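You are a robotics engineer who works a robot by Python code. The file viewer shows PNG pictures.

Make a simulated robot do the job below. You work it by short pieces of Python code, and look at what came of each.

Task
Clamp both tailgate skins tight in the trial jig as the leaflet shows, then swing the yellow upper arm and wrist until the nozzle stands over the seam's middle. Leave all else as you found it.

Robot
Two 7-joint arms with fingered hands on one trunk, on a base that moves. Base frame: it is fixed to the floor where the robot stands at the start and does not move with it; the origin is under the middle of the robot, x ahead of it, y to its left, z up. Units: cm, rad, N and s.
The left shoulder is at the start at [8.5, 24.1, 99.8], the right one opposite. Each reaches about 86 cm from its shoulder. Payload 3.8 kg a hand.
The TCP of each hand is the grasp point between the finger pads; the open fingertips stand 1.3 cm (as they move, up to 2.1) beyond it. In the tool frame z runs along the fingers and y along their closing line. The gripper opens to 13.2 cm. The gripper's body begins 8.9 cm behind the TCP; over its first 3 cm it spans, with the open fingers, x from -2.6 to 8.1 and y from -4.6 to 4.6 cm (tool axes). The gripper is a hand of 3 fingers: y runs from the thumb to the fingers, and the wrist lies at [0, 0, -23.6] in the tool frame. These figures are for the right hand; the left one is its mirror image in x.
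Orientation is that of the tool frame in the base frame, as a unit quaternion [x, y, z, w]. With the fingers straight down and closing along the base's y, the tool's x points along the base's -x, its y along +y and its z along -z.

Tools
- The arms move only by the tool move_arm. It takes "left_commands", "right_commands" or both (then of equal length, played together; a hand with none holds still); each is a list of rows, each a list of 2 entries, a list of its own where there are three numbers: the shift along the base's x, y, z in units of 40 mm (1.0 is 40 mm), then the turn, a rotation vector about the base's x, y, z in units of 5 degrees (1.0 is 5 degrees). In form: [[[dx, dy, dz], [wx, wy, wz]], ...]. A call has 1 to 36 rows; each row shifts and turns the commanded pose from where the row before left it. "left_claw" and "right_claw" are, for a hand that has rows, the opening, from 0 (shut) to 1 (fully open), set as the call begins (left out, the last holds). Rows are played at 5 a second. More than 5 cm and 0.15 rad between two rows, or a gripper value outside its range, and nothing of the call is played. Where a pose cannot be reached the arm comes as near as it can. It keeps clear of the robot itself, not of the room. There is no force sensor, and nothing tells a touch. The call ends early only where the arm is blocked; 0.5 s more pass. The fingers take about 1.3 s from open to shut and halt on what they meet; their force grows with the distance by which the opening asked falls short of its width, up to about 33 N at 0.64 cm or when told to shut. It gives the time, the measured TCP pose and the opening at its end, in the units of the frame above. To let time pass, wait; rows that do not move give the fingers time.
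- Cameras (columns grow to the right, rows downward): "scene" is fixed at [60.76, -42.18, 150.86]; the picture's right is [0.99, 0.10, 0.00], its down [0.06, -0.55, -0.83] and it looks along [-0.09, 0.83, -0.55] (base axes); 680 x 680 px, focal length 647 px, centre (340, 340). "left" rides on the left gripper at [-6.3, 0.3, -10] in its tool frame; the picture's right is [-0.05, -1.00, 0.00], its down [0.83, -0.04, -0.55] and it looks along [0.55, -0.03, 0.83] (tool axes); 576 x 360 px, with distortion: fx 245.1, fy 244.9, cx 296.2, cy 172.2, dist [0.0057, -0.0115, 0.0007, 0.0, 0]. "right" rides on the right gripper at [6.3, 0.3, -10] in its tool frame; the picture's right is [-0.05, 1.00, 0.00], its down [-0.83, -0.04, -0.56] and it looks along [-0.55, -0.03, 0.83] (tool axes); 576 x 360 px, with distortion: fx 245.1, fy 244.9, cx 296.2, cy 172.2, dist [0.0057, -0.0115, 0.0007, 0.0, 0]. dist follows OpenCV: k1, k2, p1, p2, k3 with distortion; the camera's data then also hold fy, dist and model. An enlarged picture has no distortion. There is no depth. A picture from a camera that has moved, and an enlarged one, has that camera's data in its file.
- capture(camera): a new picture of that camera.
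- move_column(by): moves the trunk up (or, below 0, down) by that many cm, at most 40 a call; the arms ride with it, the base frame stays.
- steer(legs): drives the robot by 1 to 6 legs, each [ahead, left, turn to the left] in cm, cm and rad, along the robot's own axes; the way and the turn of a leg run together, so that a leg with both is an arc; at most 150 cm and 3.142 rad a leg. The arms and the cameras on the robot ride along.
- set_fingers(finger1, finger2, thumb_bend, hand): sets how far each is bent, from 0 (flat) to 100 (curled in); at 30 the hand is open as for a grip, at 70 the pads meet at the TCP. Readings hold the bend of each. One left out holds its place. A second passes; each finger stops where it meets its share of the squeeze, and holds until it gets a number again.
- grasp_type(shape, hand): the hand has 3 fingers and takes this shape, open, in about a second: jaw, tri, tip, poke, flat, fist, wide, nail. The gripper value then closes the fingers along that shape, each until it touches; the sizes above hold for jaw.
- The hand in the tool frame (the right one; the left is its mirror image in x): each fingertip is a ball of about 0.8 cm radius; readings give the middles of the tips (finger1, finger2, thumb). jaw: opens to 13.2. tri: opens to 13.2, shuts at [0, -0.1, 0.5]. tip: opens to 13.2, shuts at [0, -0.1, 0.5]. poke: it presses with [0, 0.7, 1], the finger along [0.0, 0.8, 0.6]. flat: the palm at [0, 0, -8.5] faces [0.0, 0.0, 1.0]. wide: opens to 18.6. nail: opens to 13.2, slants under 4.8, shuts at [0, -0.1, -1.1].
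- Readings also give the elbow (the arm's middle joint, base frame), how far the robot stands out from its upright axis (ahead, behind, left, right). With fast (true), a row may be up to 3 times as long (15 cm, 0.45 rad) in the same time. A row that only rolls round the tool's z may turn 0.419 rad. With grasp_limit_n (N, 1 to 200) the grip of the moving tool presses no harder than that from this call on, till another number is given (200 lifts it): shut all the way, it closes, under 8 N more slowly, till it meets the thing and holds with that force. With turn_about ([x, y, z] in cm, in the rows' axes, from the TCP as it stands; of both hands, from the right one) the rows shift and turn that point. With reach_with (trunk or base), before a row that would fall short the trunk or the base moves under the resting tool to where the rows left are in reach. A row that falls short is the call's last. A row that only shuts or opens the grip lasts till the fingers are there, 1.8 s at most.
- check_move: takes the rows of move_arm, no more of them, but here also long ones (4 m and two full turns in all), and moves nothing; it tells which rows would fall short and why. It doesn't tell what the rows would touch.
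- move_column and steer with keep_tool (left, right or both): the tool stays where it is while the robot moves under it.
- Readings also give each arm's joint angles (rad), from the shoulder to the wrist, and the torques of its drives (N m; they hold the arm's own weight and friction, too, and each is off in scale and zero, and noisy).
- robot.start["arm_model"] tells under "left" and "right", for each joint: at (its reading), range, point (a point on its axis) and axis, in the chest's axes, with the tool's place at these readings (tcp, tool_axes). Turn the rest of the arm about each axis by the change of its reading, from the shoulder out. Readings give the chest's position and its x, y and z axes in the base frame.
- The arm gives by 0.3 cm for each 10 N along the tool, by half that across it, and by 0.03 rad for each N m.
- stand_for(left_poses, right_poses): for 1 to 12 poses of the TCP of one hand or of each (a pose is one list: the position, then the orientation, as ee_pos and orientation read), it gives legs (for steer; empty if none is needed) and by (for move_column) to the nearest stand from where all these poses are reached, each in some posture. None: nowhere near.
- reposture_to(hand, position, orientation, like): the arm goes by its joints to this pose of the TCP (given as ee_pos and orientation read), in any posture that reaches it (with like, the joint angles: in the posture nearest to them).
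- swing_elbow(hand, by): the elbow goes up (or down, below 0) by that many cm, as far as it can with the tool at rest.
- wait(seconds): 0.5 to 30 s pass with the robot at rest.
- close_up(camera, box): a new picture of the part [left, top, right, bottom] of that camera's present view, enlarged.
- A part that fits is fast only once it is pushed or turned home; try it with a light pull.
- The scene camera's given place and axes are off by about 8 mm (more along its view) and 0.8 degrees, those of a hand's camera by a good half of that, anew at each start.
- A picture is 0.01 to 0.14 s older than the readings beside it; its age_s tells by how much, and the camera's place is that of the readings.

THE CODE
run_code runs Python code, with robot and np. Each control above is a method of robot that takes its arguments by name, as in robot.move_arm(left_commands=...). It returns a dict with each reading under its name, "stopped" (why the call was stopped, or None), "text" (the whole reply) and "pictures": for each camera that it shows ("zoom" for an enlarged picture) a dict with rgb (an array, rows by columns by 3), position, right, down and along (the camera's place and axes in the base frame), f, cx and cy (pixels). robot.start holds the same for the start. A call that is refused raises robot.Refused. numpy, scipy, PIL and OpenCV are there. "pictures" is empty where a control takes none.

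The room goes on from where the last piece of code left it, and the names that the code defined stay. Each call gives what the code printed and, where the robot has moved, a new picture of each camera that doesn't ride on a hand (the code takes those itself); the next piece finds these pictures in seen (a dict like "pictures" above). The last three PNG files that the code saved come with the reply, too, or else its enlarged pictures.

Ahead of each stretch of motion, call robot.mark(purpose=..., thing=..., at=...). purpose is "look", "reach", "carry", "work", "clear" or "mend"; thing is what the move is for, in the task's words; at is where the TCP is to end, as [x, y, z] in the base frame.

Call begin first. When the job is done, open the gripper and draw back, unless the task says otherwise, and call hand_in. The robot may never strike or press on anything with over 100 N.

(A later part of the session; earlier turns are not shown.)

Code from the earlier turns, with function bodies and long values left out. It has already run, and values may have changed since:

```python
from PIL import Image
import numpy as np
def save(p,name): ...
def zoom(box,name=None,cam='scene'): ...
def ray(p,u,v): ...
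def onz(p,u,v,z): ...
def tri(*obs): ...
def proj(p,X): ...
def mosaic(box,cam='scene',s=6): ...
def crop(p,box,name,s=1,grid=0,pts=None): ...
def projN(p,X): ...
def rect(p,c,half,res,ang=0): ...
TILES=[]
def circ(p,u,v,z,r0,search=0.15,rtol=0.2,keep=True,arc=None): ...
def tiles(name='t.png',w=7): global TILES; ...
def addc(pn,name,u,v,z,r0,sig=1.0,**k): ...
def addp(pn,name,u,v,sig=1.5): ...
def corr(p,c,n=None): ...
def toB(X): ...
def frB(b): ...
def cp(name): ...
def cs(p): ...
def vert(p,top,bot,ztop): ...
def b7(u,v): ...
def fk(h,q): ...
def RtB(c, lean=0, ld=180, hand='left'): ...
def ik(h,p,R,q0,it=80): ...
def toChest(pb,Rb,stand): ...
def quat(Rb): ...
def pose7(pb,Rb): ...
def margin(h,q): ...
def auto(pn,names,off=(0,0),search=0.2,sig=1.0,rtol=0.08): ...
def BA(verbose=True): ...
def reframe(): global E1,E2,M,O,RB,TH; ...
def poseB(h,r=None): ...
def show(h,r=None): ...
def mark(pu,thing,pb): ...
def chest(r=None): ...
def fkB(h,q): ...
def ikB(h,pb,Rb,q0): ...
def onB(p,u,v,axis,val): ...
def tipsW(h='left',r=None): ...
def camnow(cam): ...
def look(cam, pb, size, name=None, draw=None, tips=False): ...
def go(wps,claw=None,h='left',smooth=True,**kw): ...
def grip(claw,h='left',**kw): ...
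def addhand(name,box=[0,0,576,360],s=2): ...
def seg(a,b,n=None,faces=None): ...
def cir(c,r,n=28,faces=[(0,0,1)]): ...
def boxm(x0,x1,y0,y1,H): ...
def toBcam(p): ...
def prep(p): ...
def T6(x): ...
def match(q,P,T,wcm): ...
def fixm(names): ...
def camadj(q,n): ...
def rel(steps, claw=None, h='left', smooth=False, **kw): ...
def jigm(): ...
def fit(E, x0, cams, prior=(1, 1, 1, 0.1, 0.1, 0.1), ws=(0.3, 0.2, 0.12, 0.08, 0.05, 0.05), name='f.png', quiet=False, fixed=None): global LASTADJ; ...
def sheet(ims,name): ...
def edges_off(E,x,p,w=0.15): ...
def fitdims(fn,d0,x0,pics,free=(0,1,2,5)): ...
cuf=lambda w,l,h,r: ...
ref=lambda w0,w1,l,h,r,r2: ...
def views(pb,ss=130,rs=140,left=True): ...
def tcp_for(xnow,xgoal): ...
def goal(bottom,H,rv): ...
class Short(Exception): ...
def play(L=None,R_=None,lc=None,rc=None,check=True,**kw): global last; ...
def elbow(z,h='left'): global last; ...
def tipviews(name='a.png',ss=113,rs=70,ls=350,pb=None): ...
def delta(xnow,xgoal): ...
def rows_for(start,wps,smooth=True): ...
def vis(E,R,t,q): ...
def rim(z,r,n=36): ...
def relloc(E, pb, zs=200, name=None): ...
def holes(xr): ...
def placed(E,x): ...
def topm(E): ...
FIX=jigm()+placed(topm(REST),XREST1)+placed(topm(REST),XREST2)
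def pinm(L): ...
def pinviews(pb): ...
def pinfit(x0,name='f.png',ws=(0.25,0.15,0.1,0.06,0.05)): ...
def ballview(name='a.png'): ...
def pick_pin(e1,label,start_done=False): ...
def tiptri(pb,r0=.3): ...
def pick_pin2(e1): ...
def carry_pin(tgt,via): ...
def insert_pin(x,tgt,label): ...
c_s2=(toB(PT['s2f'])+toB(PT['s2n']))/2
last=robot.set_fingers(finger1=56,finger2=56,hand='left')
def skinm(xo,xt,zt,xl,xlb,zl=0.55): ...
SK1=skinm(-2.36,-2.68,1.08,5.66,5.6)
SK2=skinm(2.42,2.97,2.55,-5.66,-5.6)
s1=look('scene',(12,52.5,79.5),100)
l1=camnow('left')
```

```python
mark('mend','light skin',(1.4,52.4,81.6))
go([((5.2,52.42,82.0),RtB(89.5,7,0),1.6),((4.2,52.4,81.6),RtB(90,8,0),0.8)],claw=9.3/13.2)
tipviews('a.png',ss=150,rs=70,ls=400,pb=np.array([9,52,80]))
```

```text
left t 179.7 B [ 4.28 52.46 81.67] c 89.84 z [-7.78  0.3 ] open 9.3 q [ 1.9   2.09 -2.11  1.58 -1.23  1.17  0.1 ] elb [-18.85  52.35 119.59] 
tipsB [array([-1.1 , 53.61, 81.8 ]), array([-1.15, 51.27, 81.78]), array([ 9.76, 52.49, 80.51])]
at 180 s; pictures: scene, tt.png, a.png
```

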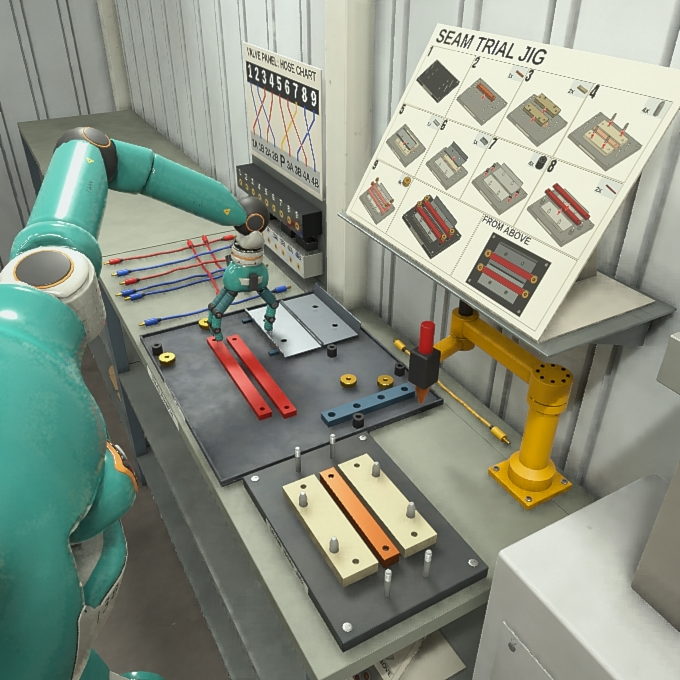

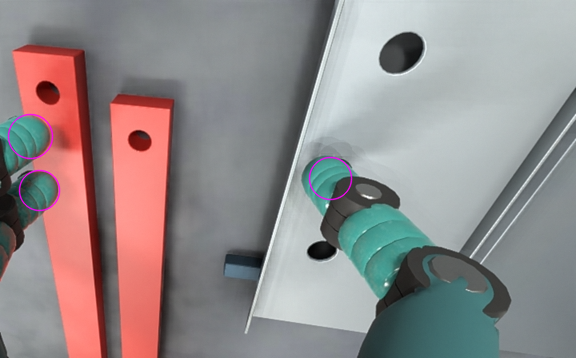

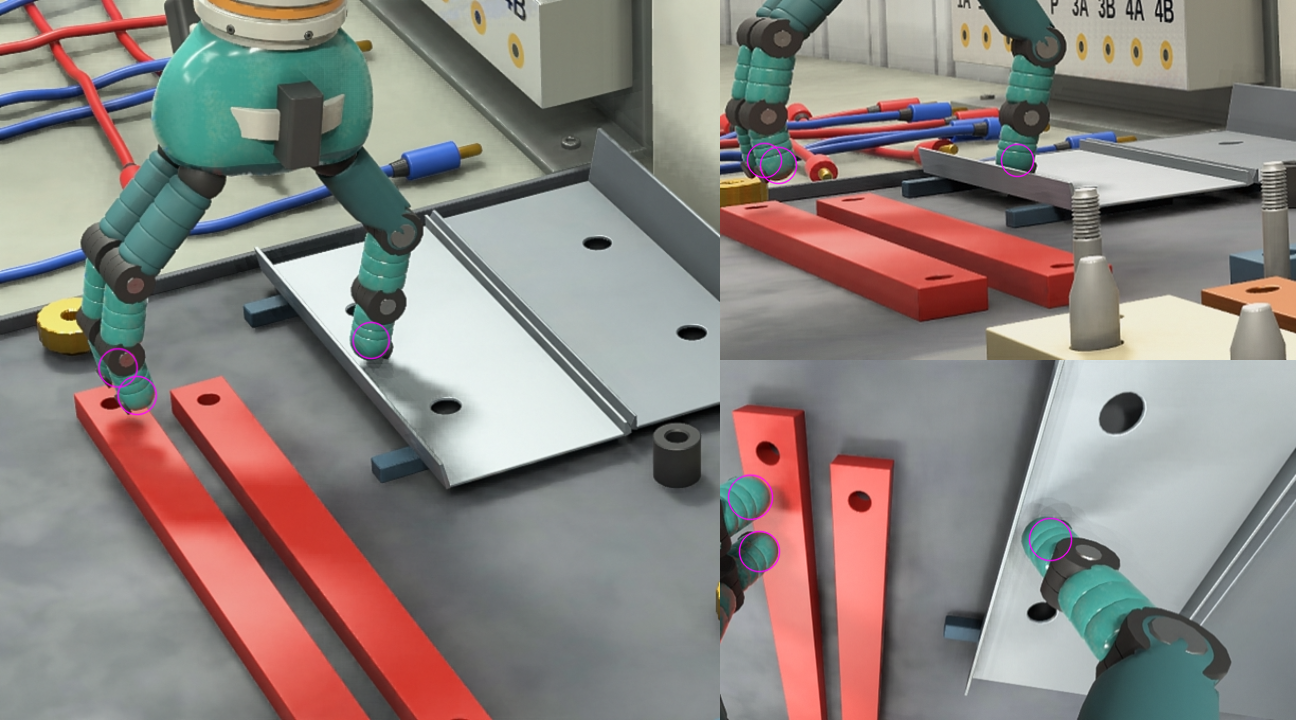

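```python
mark('mend','light skin',(1.3,52.4,81.6))
rel([((-3.0,0,-0.03),None,0.5)])
V=views((10,52.3,79.5),ss=150,rs=80)
xs=fit(SK1,[8.65,52.35,79.42,0,0,0],V,prior=(1,1,.1,.01,.01,.1),fixed=[])
print('tipsB',[toB(t) for t in tipsW()])
```

```text
left t 181.5 B [ 1.23 52.44 81.8 ] c 89.84 z [-7.68  0.36] open 9.36 q [ 1.87  2.18 -2.08  1.69 -1.28  1.16  0.13] elb [-21.85  53.07 119.78] 
pos [8.533, 52.279, 79.411] rot deg [ 0.1  -0.14 -0.28] rcam [-0.01  0.02 -0.01] [ 0.02 -0.    0.01] lcam [-0.09  0.02  0.03] [0.01 0.02 0.03] n 479 inl 0.79
tipsB [array([-4.15, 53.59, 81.92]), array([-4.2 , 51.25, 81.9 ]), array([ 6.72, 52.47, 80.65])]
at 181 s; pictures: scene, f.png
```

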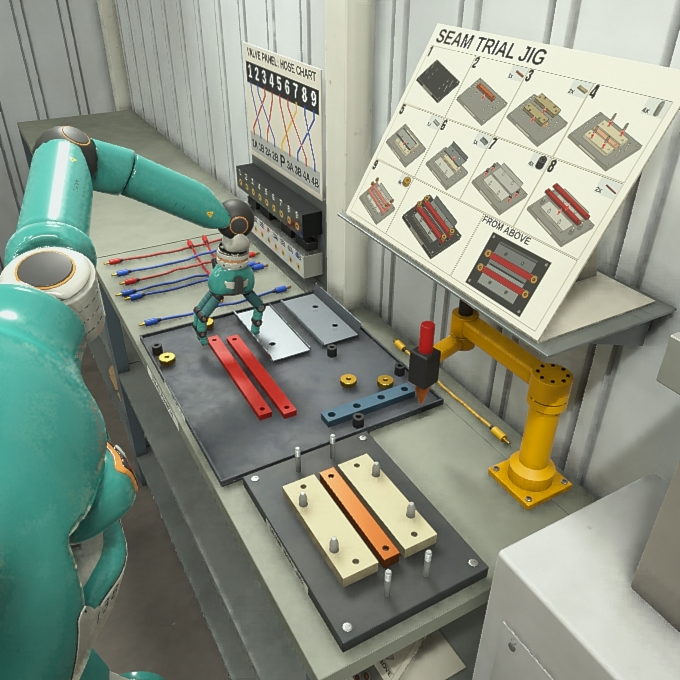

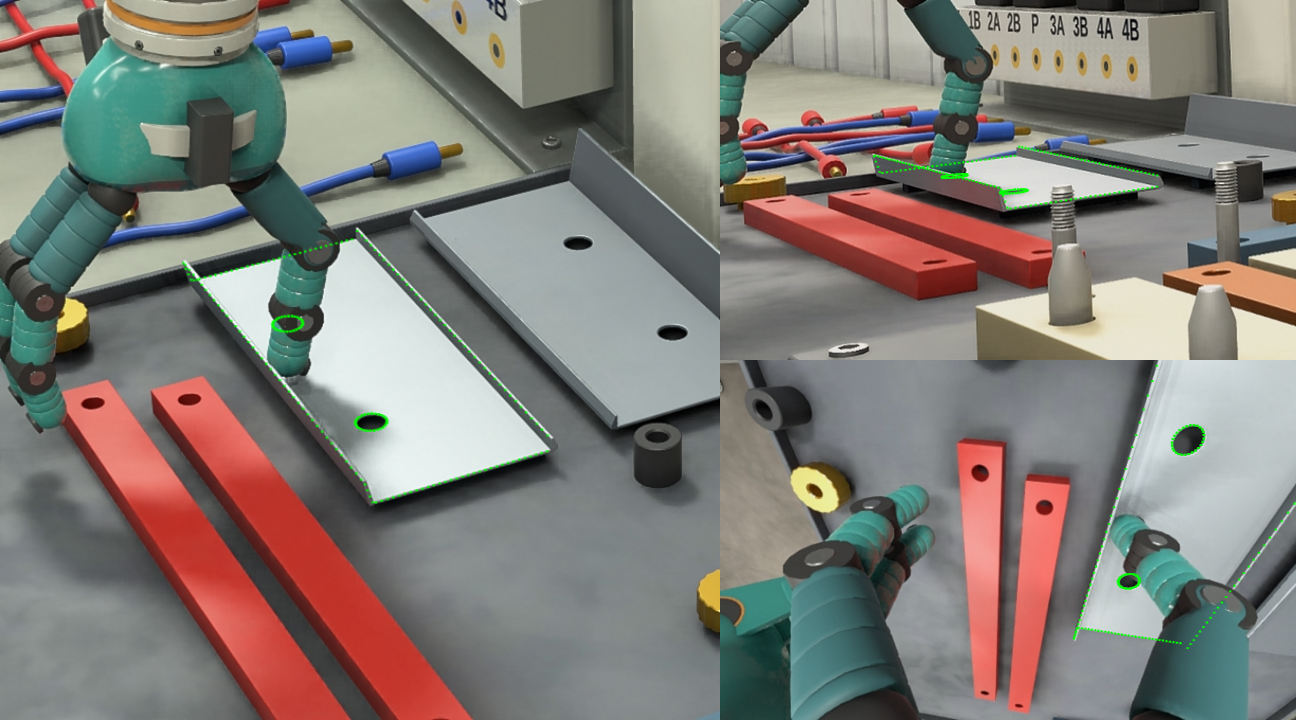

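```python
mark('reach','light skin',(10.25,52.3,80.15))
Rg=RtB(89.8,3.6,0)
go([((3.0,52.4,82.5),RtB(89.8,6,0),1.3),((9.7,52.3,82.35),Rg,2.3),((10.25,52.28,81.7),Rg,0.6),((10.25,52.28,80.6),Rg,0.6)],claw=9.3/13.2)
tipviews('a.png',ss=130,rs=60,ls=330,pb=np.array([10.5,52.3,79.7]))
look('right',(15.5,52.3,79.5),28,'b.png',tips=True)
```

```text
left t 184.2 B [10.48 52.23 80.39] c 89.82 z [-4.05 -0.18] open 9.34 q [ 1.81  1.91 -2.1   1.38 -1.08  1.07  0.01] elb [-13.62  50.37 118.98] 
tipsB [array([ 5.11, 53.38, 80.16]), array([ 5.06, 51.04, 80.16]), array([16.03, 52.25, 79.6 ])]
at 184 s; pictures: scene, tt.png, a.png, b.png
```

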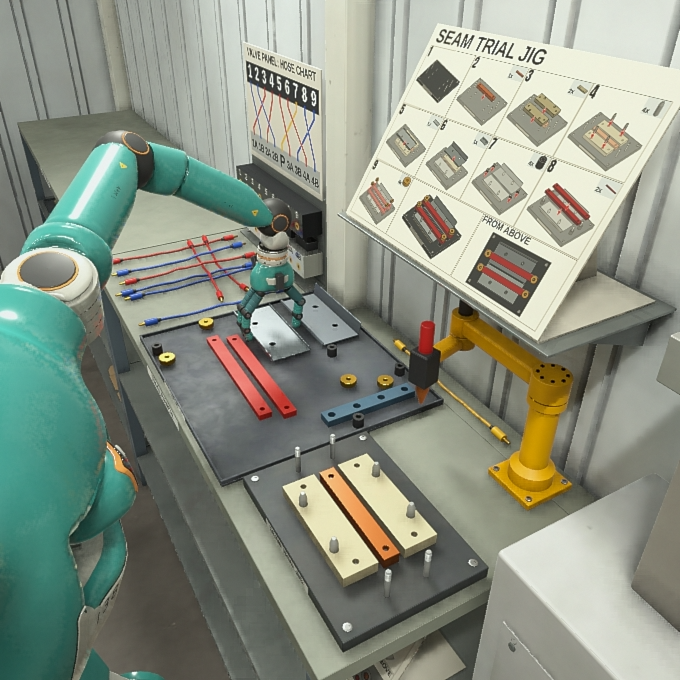

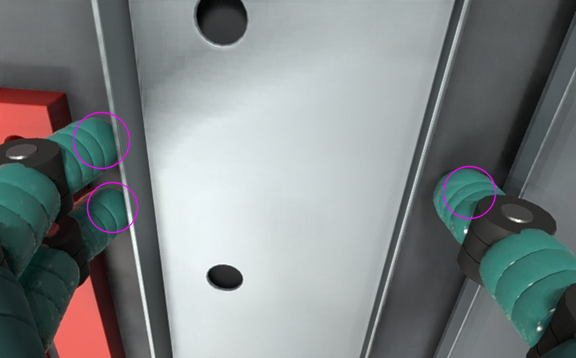

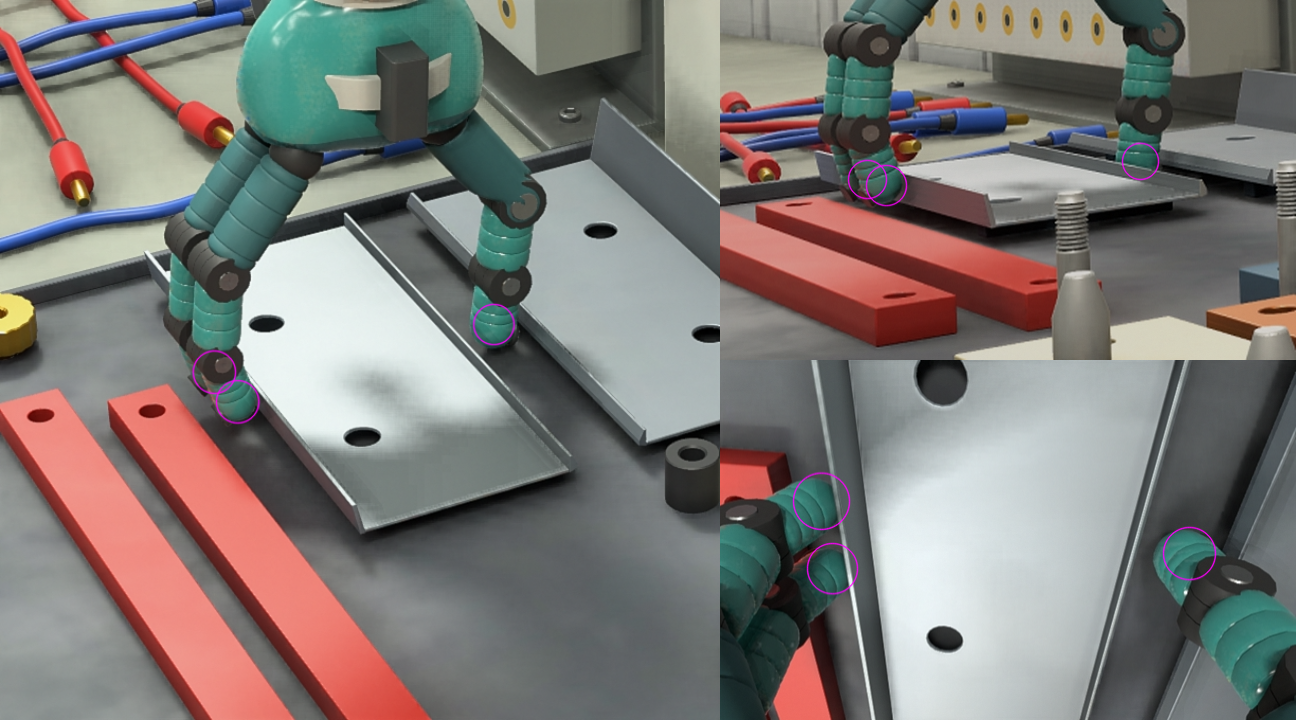

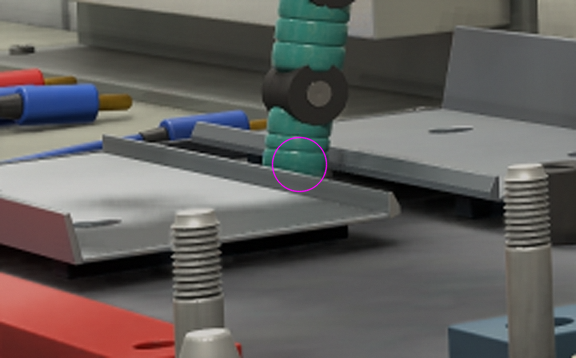

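```python
rel([((-0.22,0,-0.33),None,0.2)])
print('tipsB',[toB(t) for t in tipsW()], last['left_bend'], last['left_joint torques'] if 'left_joint torques' in last else [k for k in last])
look('scene',(15.5,52.3,79.5),50,'a.png',tips=True)
look('right',(15.5,52.3,79.5),28,'b.png',tips=True)
```

```text
left t 184.9 B [10.27 52.31 80.27] c 89.82 z [-4.05 -0.18] open 9.34 q [ 1.81  1.92 -2.1   1.38 -1.08  1.06  0.01] elb [-13.65  50.21 119.12] 
tipsB [array([ 4.89, 53.45, 80.04]), array([ 4.85, 51.11, 80.04]), array([15.82, 52.33, 79.48])] [42.0, 42.0, 42.0] [5.7, 3.83, 4.76, -2.9, -0.02, 0.27, 0.11]
at 185 s; pictures: scene, a.png, b.png
```

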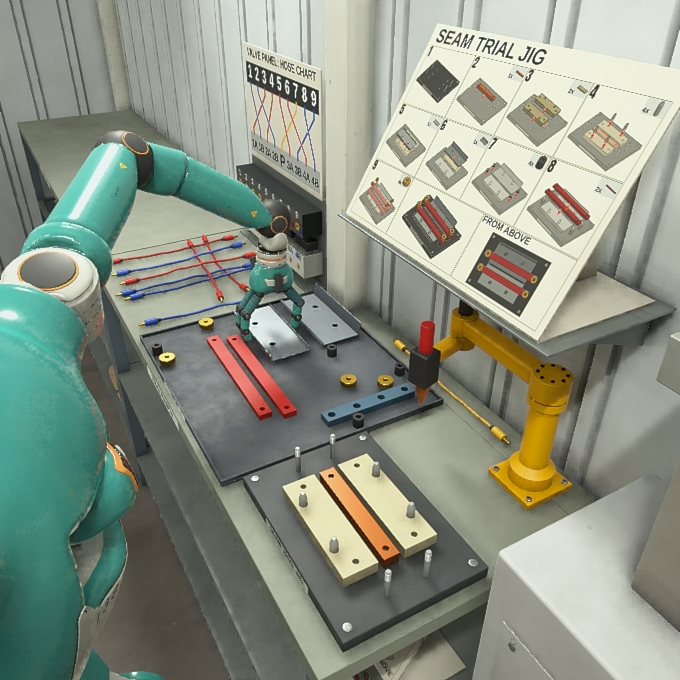

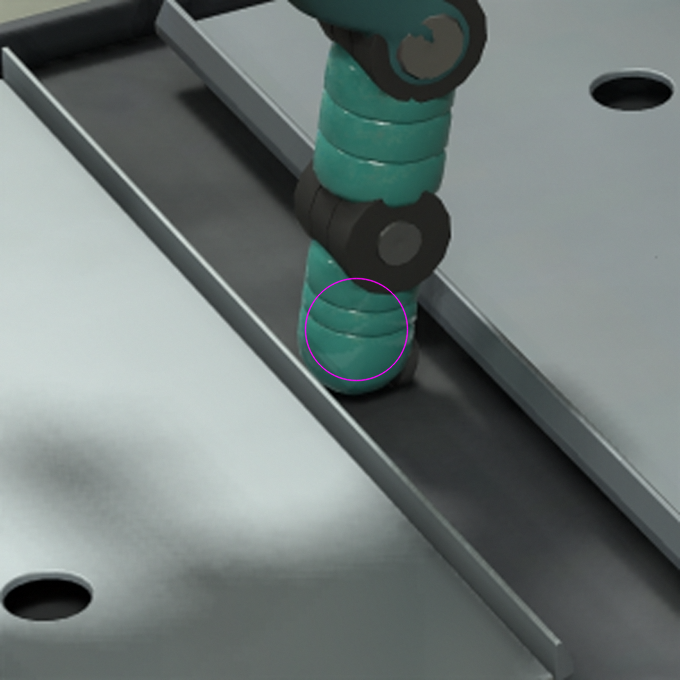

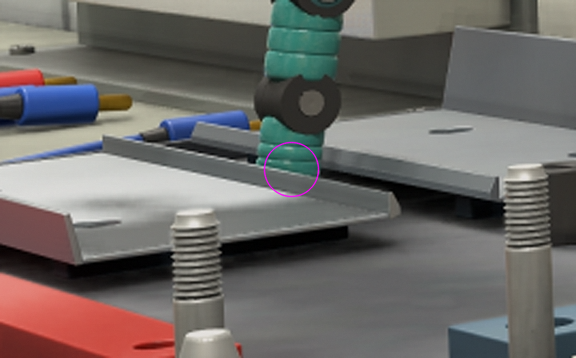

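```python
mark('reach','light skin',poseB('left')[0])
grip(0,grasp_limit_n=15)
print('tipsB',[toB(t) for t in tipsW()], last['left_joint torques'])
print(last['text'][:1500])
V=views((10,52.3,79.5),ss=150,rs=70)
xs=fit(SK1,xs,V,prior=(1,1,.3,.05,.05,.1),fixed=[])
look('right',(15.5,52.3,79.5),28,'b.png',tips=True)
```

```text
left t 186.0 B [10.3  52.3  80.25] c 89.82 z [-3.84 -0.33] open 8.25 q [ 1.81  1.92 -2.1   1.38 -1.08  1.06  0.01] elb [-13.65  50.21 119.12] 
tips [[-1.15, 4.77, 0.57], [1.27, 4.82, 0.44], [-0.02, -5.08, 0.44]] [46.0, 46.0, 45.0]
tipsB [array([ 5.51, 53.46, 79.99]), array([ 5.46, 51.04, 80.14]), array([15.34, 52.3 , 79.47])] [5.56, 3.26, 4.53, -3.32, 0.05, 0.33, 0.06]
t: 186.0
left_ee_pos: [37.19, 69.54, 80.25]
left_orientation: [0.883, -0.467, -0.013, 0.031]
left_opening: 8.25
left_shape: jaw
left_bend: [46.0, 46.0, 45.0]
left_fingertips: [[-1.15, 4.77, 0.57], [1.27, 4.82, 0.44], [-0.02, -5.08, 0.44]]
left_joint angles: [1.806, 1.916, -2.103, 1.384, -1.08, 1.056, 0.009]
left_joint torques: [5.56, 3.26, 4.53, -3.32, 0.05, 0.33, 0.06]
left_elbow: [18.62, 54.27, 119.12]
right_ee_pos: [63.44, -20.81, 92.97]
right_orientation: [-0.592, 0.654, 0.316, 0.35]
right_opening: 13.18
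right_shape: jaw
right_bend: [30.0, 30.0, 30.0]
right_fingertips: [[1.15, 7.4, 0.53], [-1.18, 7.41, 0.47], [0.02, -7.53, 0.34]]
right_joint angles: [0.23, 1.019, 0.469, 2.082, 1.923, -1.398, -2.405]
right_joint torques: [3.56, 7.15, 6.13, 2.61, 0.63, 0.58, -0.02]
right_elbow: [36.52, -51.53, 93.58]
left joints allow a turn about the tool's z of: [2.967, -2.967]
trunk travel left (down, up): [-40.8, 7.4]
robot x, y, heading: [18.74, -2.24, 0.218]
stands out: [48.4, 28.0, 74.4, 59.4]
chest position: [21.48, -1.19, 111.25]
chest axes: [[0.902, 0.1998, -0.3827], [-0.2163, 0.9763, -0.0001], [0.3736, 0.0829, 0.9239]]
pos [8.636, 52.281, 79.408] rot deg [ 0.13 -0.01 -0.38] rcam [-0.02  0.03  0.03] [-0.   -0.04  0.07] lcam [ 0.05 -0.02  0.03] [ 0.15 -0.01  0.05] n 550 inl 0.81
at 186 s; pictures: scene, f.png, b.png
```

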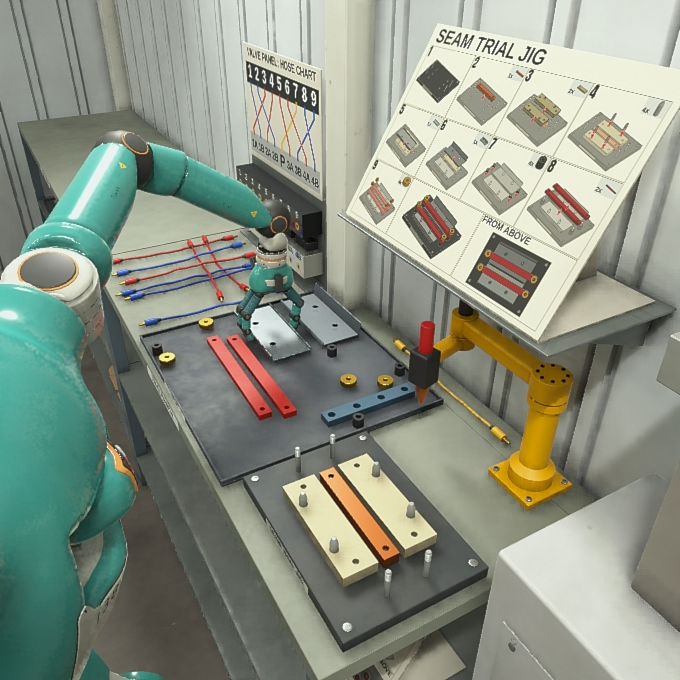

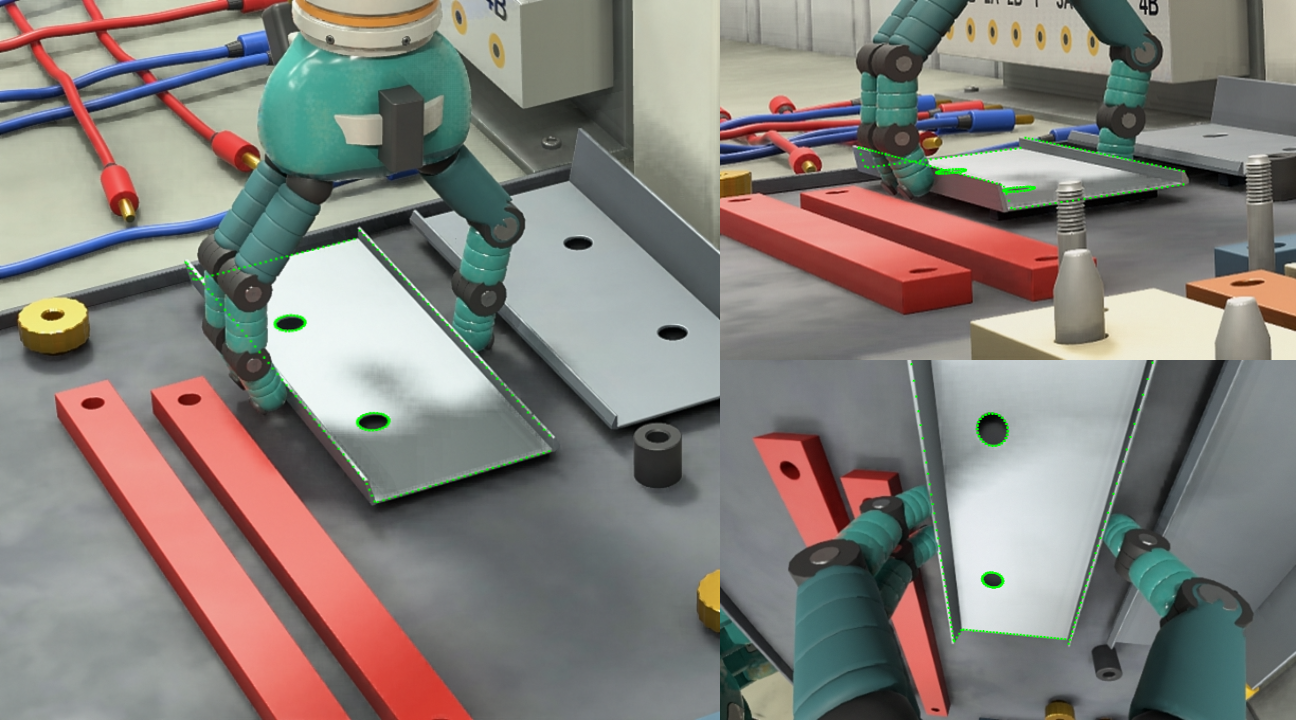

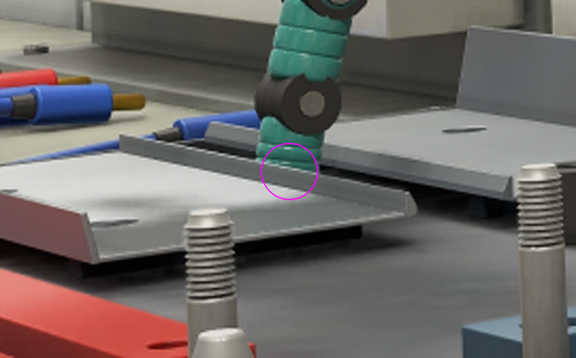

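```python
mark('carry','light skin',(10.3,52.3,81.3))
rel([((0,0,0.5),None,0.125),((0,0,0.5),None,0.25)])
print('tipsB',[toB(t) for t in tipsW()], last['left_fingertips'])
V=views((10,52.3,80),ss=150,rs=70)
xs2=fit(SK1,xs+[0,0,0.85,0,0,0],V,prior=(1,1,.5,.1,.1,.1),fixed=[])
look('right',(15.5,52.3,80),28,'b.png',tips=True)
```

```text
left t 187.6 B [10.25 52.35 81.29] c 89.82 z [-3.84 -0.33] open 7.9 q [ 1.82  1.94 -2.08  1.39 -1.1   1.09  0.02] elb [-14.42  50.68 119.13] 
tipsB [array([ 5.56, 53.57, 81.11]), array([ 5.49, 51.14, 81.16]), array([15.29, 52.35, 80.51])] [[-1.21, 4.67, 0.49], [1.22, 4.73, 0.46], [-0.02, -5.08, 0.44]]
pos [8.618, 52.264, 80.322] rot deg [ 0.18  1.22 -0.43] rcam [-0.01  0.01  0.  ] [-0.05 -0.07  0.04] lcam [-0.06 -0.07 -0.05] [0.2  0.04 0.04] n 515 inl 0.82
at 188 s; pictures: scene, f.png, b.png
```

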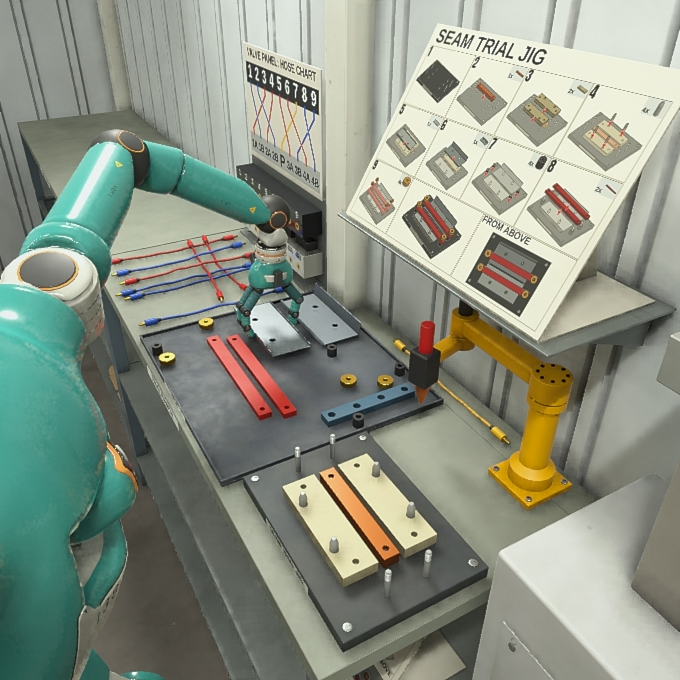

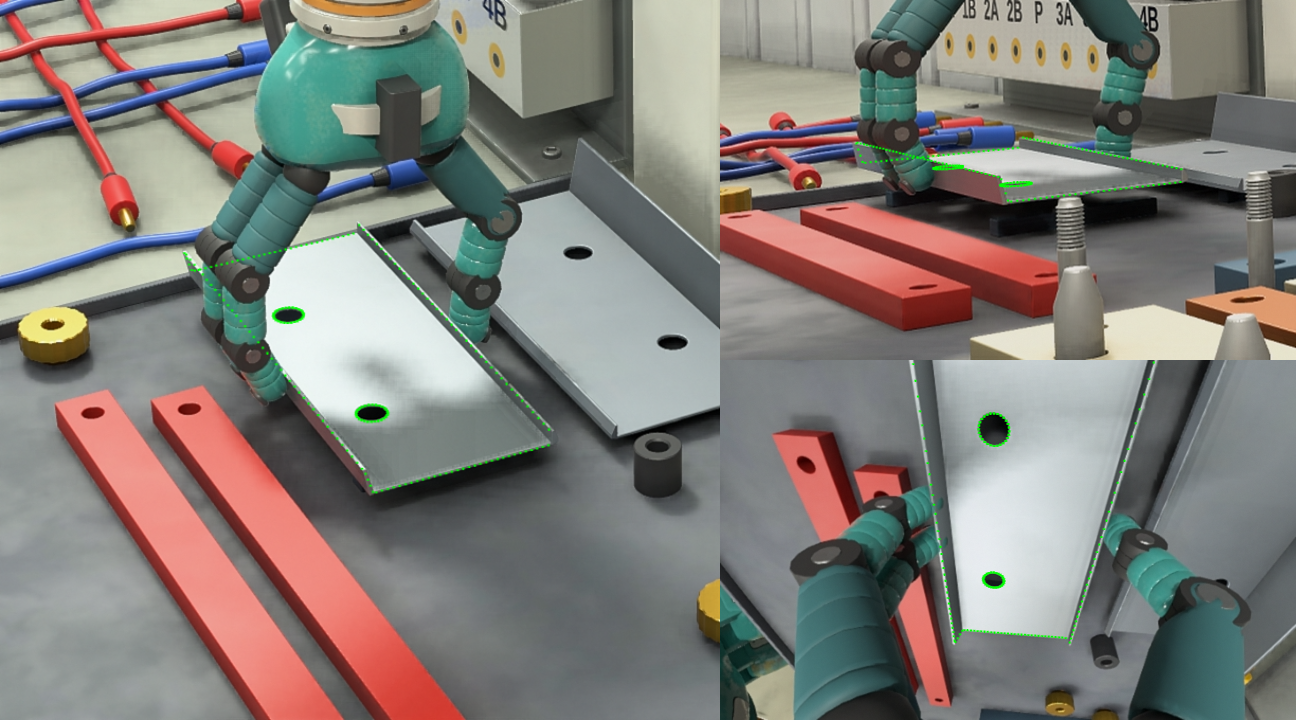

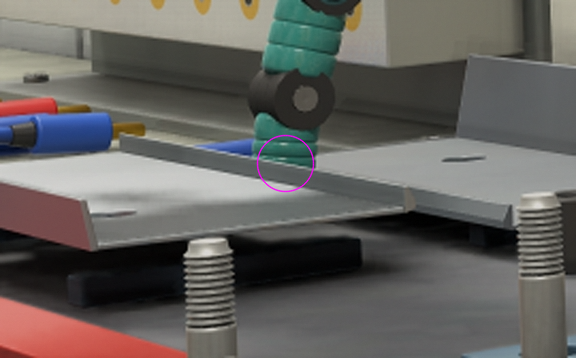

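```python
last=robot.wait(seconds=1.5); show('left')
print('tipsB',[toB(t) for t in tipsW()], last['left_fingertips'])
V=views((10,52.3,80),ss=150,rs=70)
xs3=fit(SK1,xs2,V,prior=(1,1,.5,.1,.1,.1),fixed=[])
look('right',(15.5,52.3,80),28,'b.png',tips=True)
```

```text
left t 189.1 B [10.22 52.38 81.26] c 89.87 z [-3.94 -0.13] open 7.9 q [ 1.82  1.94 -2.08  1.39 -1.1   1.09  0.02] elb [-14.42  50.68 119.13] 
tipsB [array([ 5.53, 53.6 , 81.09]), array([ 5.47, 51.17, 81.13]), array([15.26, 52.38, 80.47])] [[-1.21, 4.67, 0.49], [1.22, 4.73, 0.46], [-0.02, -5.08, 0.44]]
pos [8.65, 52.312, 80.353] rot deg [ 0.16  1.29 -0.4 ] rcam [-0.    0.01  0.01] [-0.03 -0.11  0.02] lcam [-0.01 -0.04 -0.  ] [0.18 0.01 0.04] n 525 inl 0.83
at 189 s; pictures: scene, f.png, b.png
```

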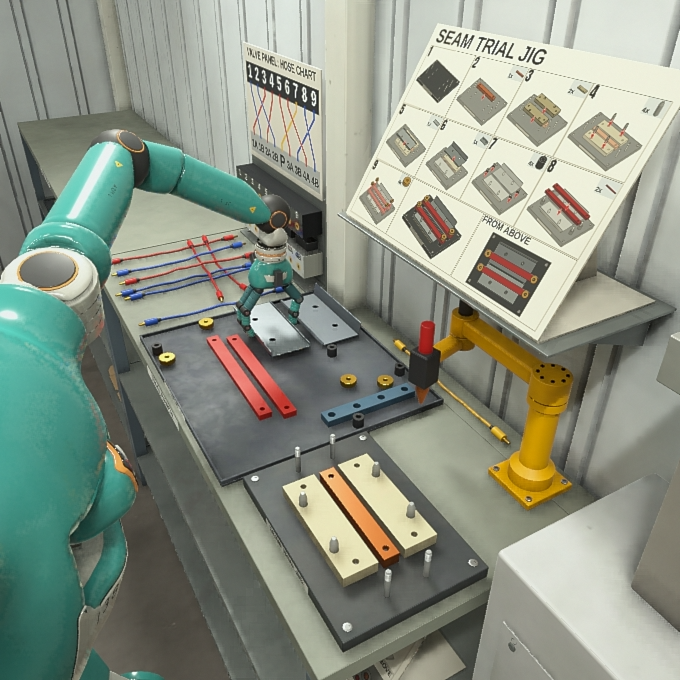

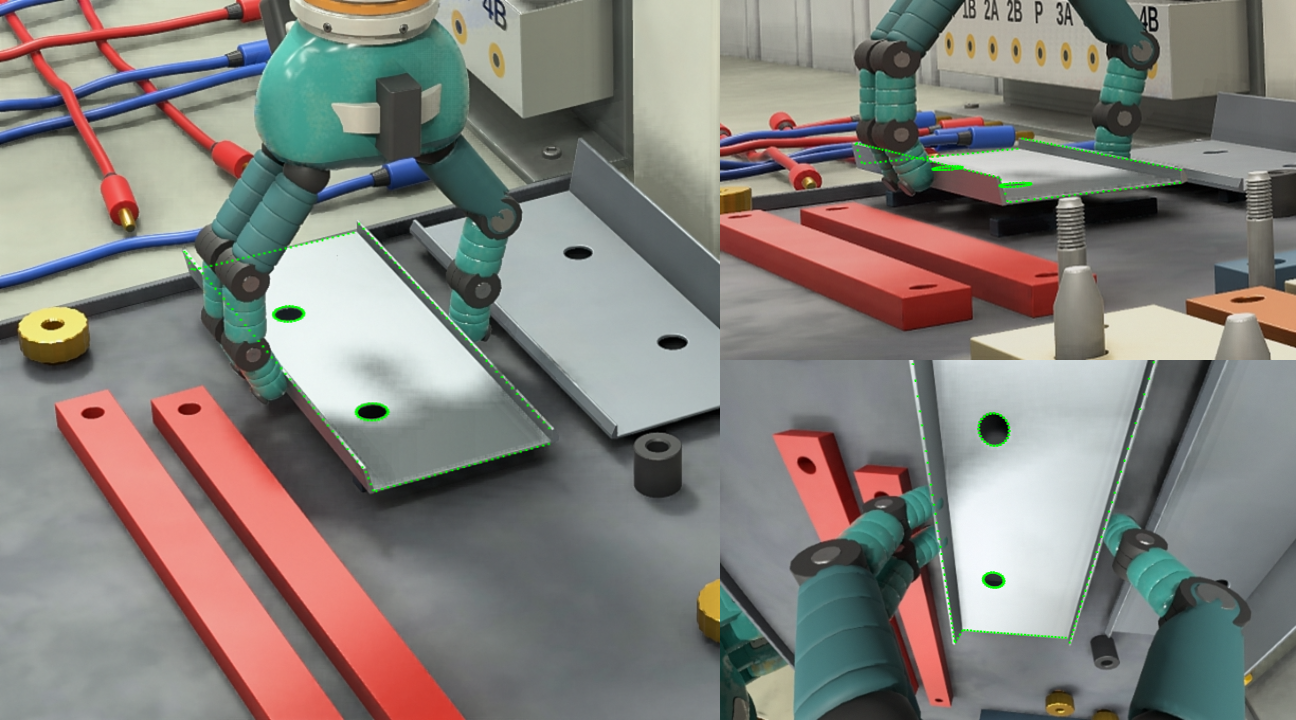

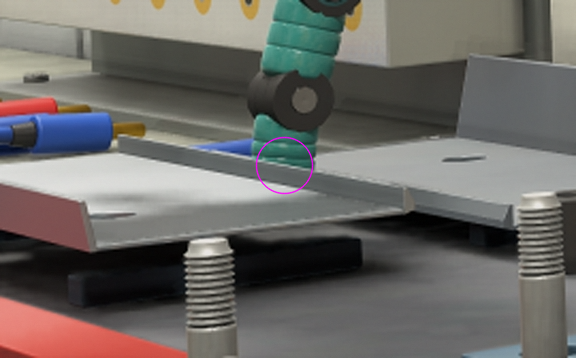

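```python
XG1=np.array([-6.085,0.015,84.9,0,0,np.radians(0.06)])
pg,Rg=tcp_for(xs3,XG1); print(pg)
mark('carry','light skin',pg)
go([((10.1,52.2,82.3),None,0.5),((8.5,49.5,85),None,1.0),((3,35,87.6),Rg,1.6),((0,18,87.6),Rg,1.8),((pg[0]+0.3,pg[1]+3,87.5),Rg,1.6),((pg[0],pg[1]+0.3,87.0),Rg,0.9),(pg,Rg,0.5)])
V=views((-5,0,84),ss=230,rs=220)
x1=fit(SK1,XG1,V,prior=(1,1,1,.1,.1,.1),fixed=FIX)
```

```text
[-4.54  0.1  85.84]
left t 199.1 B [-4.63 -0.02 85.8 ] c 90.39 z [-2.39 -0.62] open 7.9 q [ 2.09  1.09 -1.71  2.17 -1.45  1.19  1.85] elb [  1.25  27.98 119.84] 
pos [-6.181, -0.069, 84.911] rot deg [-0.24 -0.18  0.13] rcam [-0.06  0.01 -0.03] [ 0.03 -0.13 -0.08] lcam [0.04 0.03 0.02] [ 0.28 -0.13 -0.11] n 1530 inl 0.70
at 199 s; pictures: scene, f.png
```

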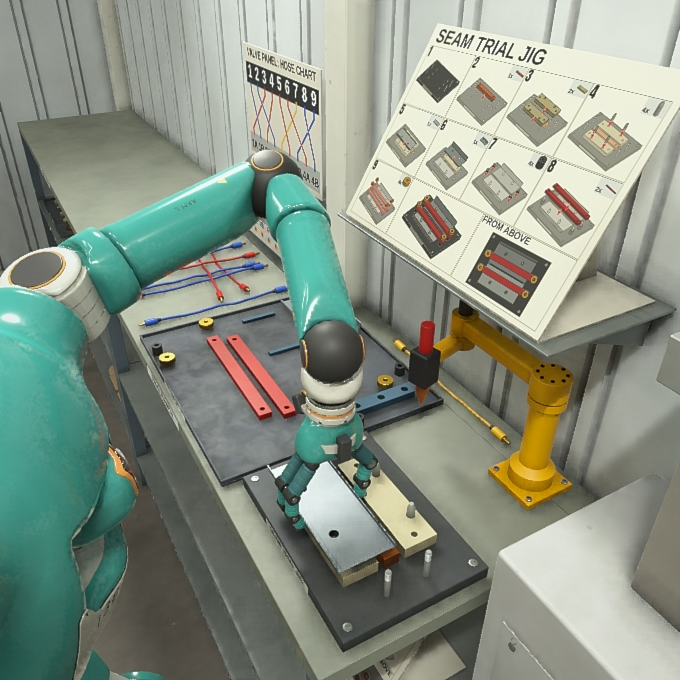

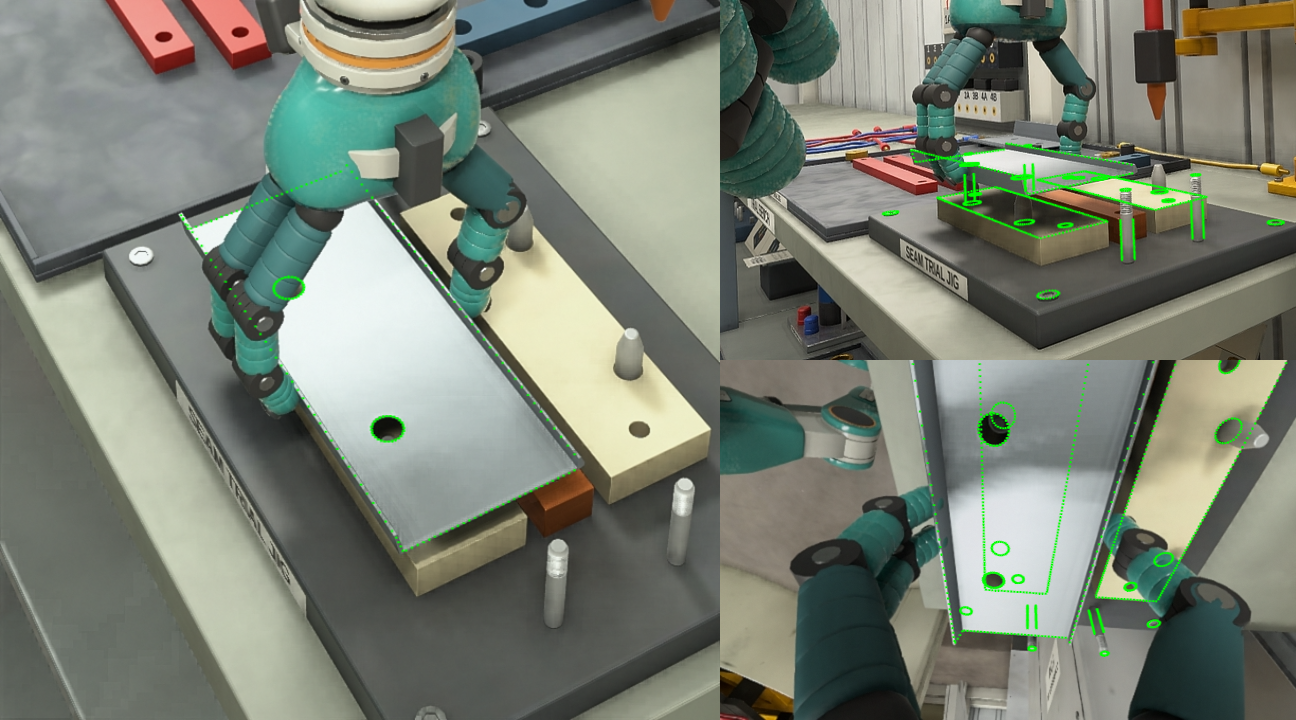

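```python
mark('carry','light skin',(-4.54,0.07,84.4))
rel([((0.1,0.085,-0.6),None,0.3),((0,0,-0.8),None,0.27)])
V=views((-5,0,83.5),ss=200,rs=170)
x1=fit(SK1,[-6.085,0.015,83.5,*x1[3:]],V,prior=(1,1,1,.1,.1,.1),fixed=FIX)
look('left',(-6.08,4.5,83.5),120,'a.png'); look('scene',(-6.08,-4.5,83.5),50,'b.png')
```

```text
left t 200.8 B [-4.55  0.01 84.19] c 90.39 z [-2.39 -0.62] open 7.9 q [ 2.06  1.08 -1.72  2.16 -1.49  1.17  1.86] elb [  1.54  27.66 118.82] 
pos [-6.065, 0.006, 83.411] rot deg [-0.37 -0.17  0.11] rcam [-0.06  0.02 -0.01] [-0.01 -0.13 -0.1 ] lcam [-0.04  0.01  0.12] [ 0.31 -0.04 -0.11] n 1417 inl 0.77
at 201 s; pictures: scene, f.png, a.png, b.png
```

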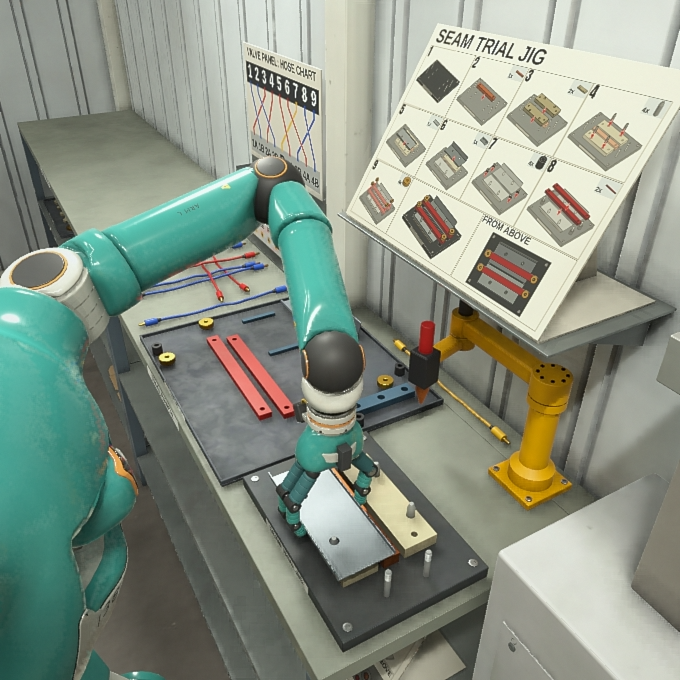

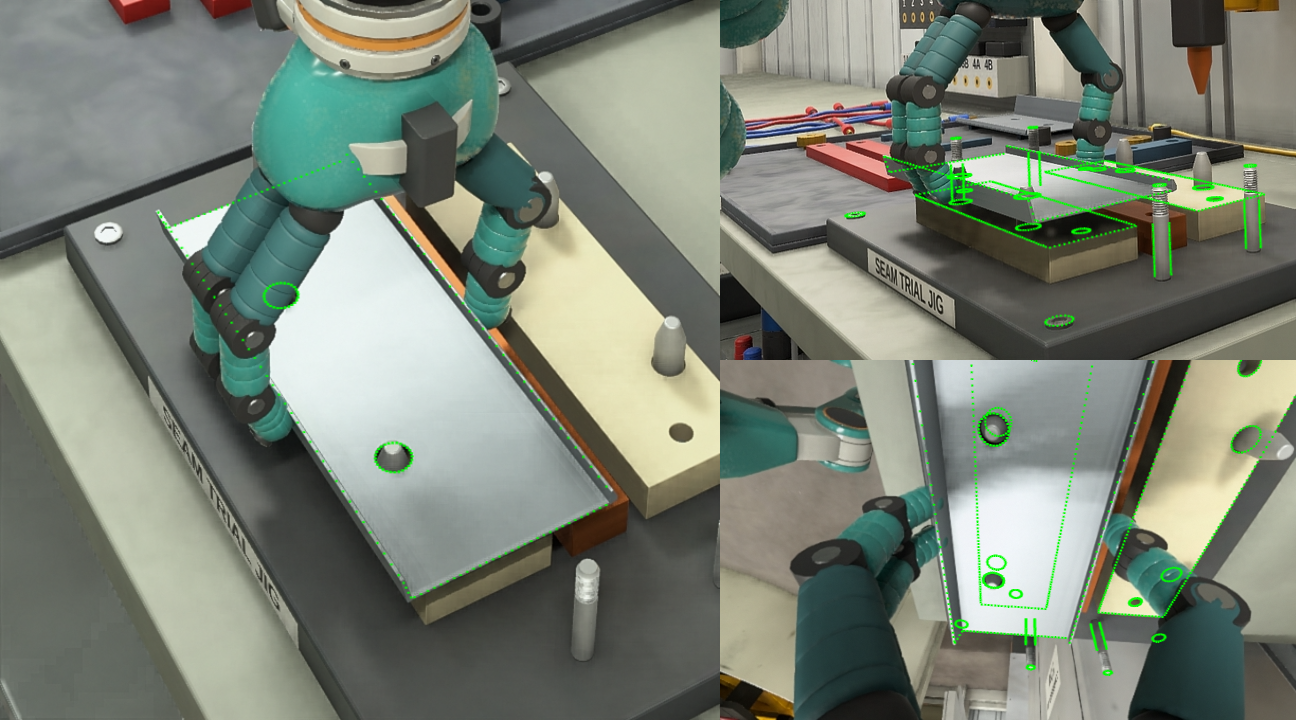

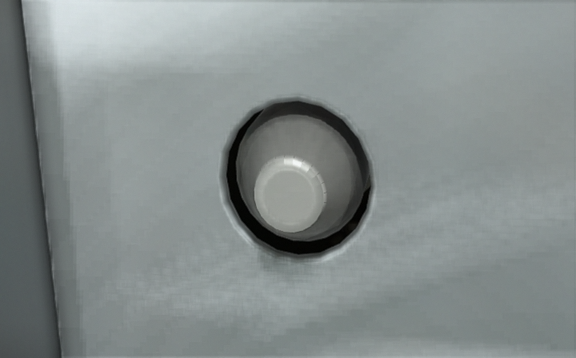

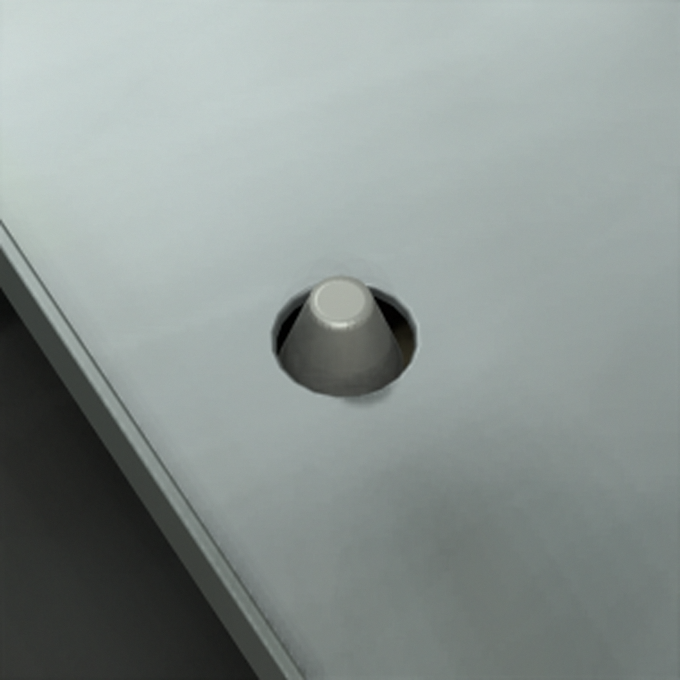

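```python
mark('carry','light skin',(-4.55,0.0,83.45))
rel([((-0.01,0.01,-0.72),None,0.24)])
mark('clear','light skin',(-4.55,0.0,83.45))
grip(9.3/13.2)
V=views((-5,0,82.5),ss=200,rs=170)
x1=fit(SK1,[-6.085,0.015,81.9,0,0,0],V,prior=(1,1,1,.1,.1,.1),fixed=FIX)
print('tipsB',[toB(t) for t in tipsW()])
```

```text
left t 202.0 B [-4.54 -0.03 83.62] c 90.29 z [-2.39 -0.62] open 7.9 q [ 2.04  1.06 -1.74  2.15 -1.51  1.15  1.86] elb [  1.63  27.31 118.51] 
left t 203.2 B [-4.57 -0.05 83.64] c 90.29 z [-2.34 -0.72] open 9.24 q [ 2.04  1.06 -1.74  2.15 -1.51  1.15  1.86] elb [  1.63  27.31 118.51] 
tips [[-1.21, 5.37, 0.48], [1.27, 5.42, 0.54], [-0.05, -5.57, 0.4]] [42.0, 42.0, 42.0]
pos [-5.96, 0.046, 81.931] rot deg [0.25 0.35 0.36] rcam [-0.04 -0.02  0.02] [ 0.02 -0.04 -0.06] lcam [ 0.02 -0.06  0.03] [ 0.19  0.03 -0.12] n 1465 inl 0.71
tipsB [array([-9.96,  1.13, 83.37]), array([-10.  ,  -1.35,  83.34]), array([ 0.98,  0.02, 83.01])]
at 203 s; pictures: scene, f.png
```

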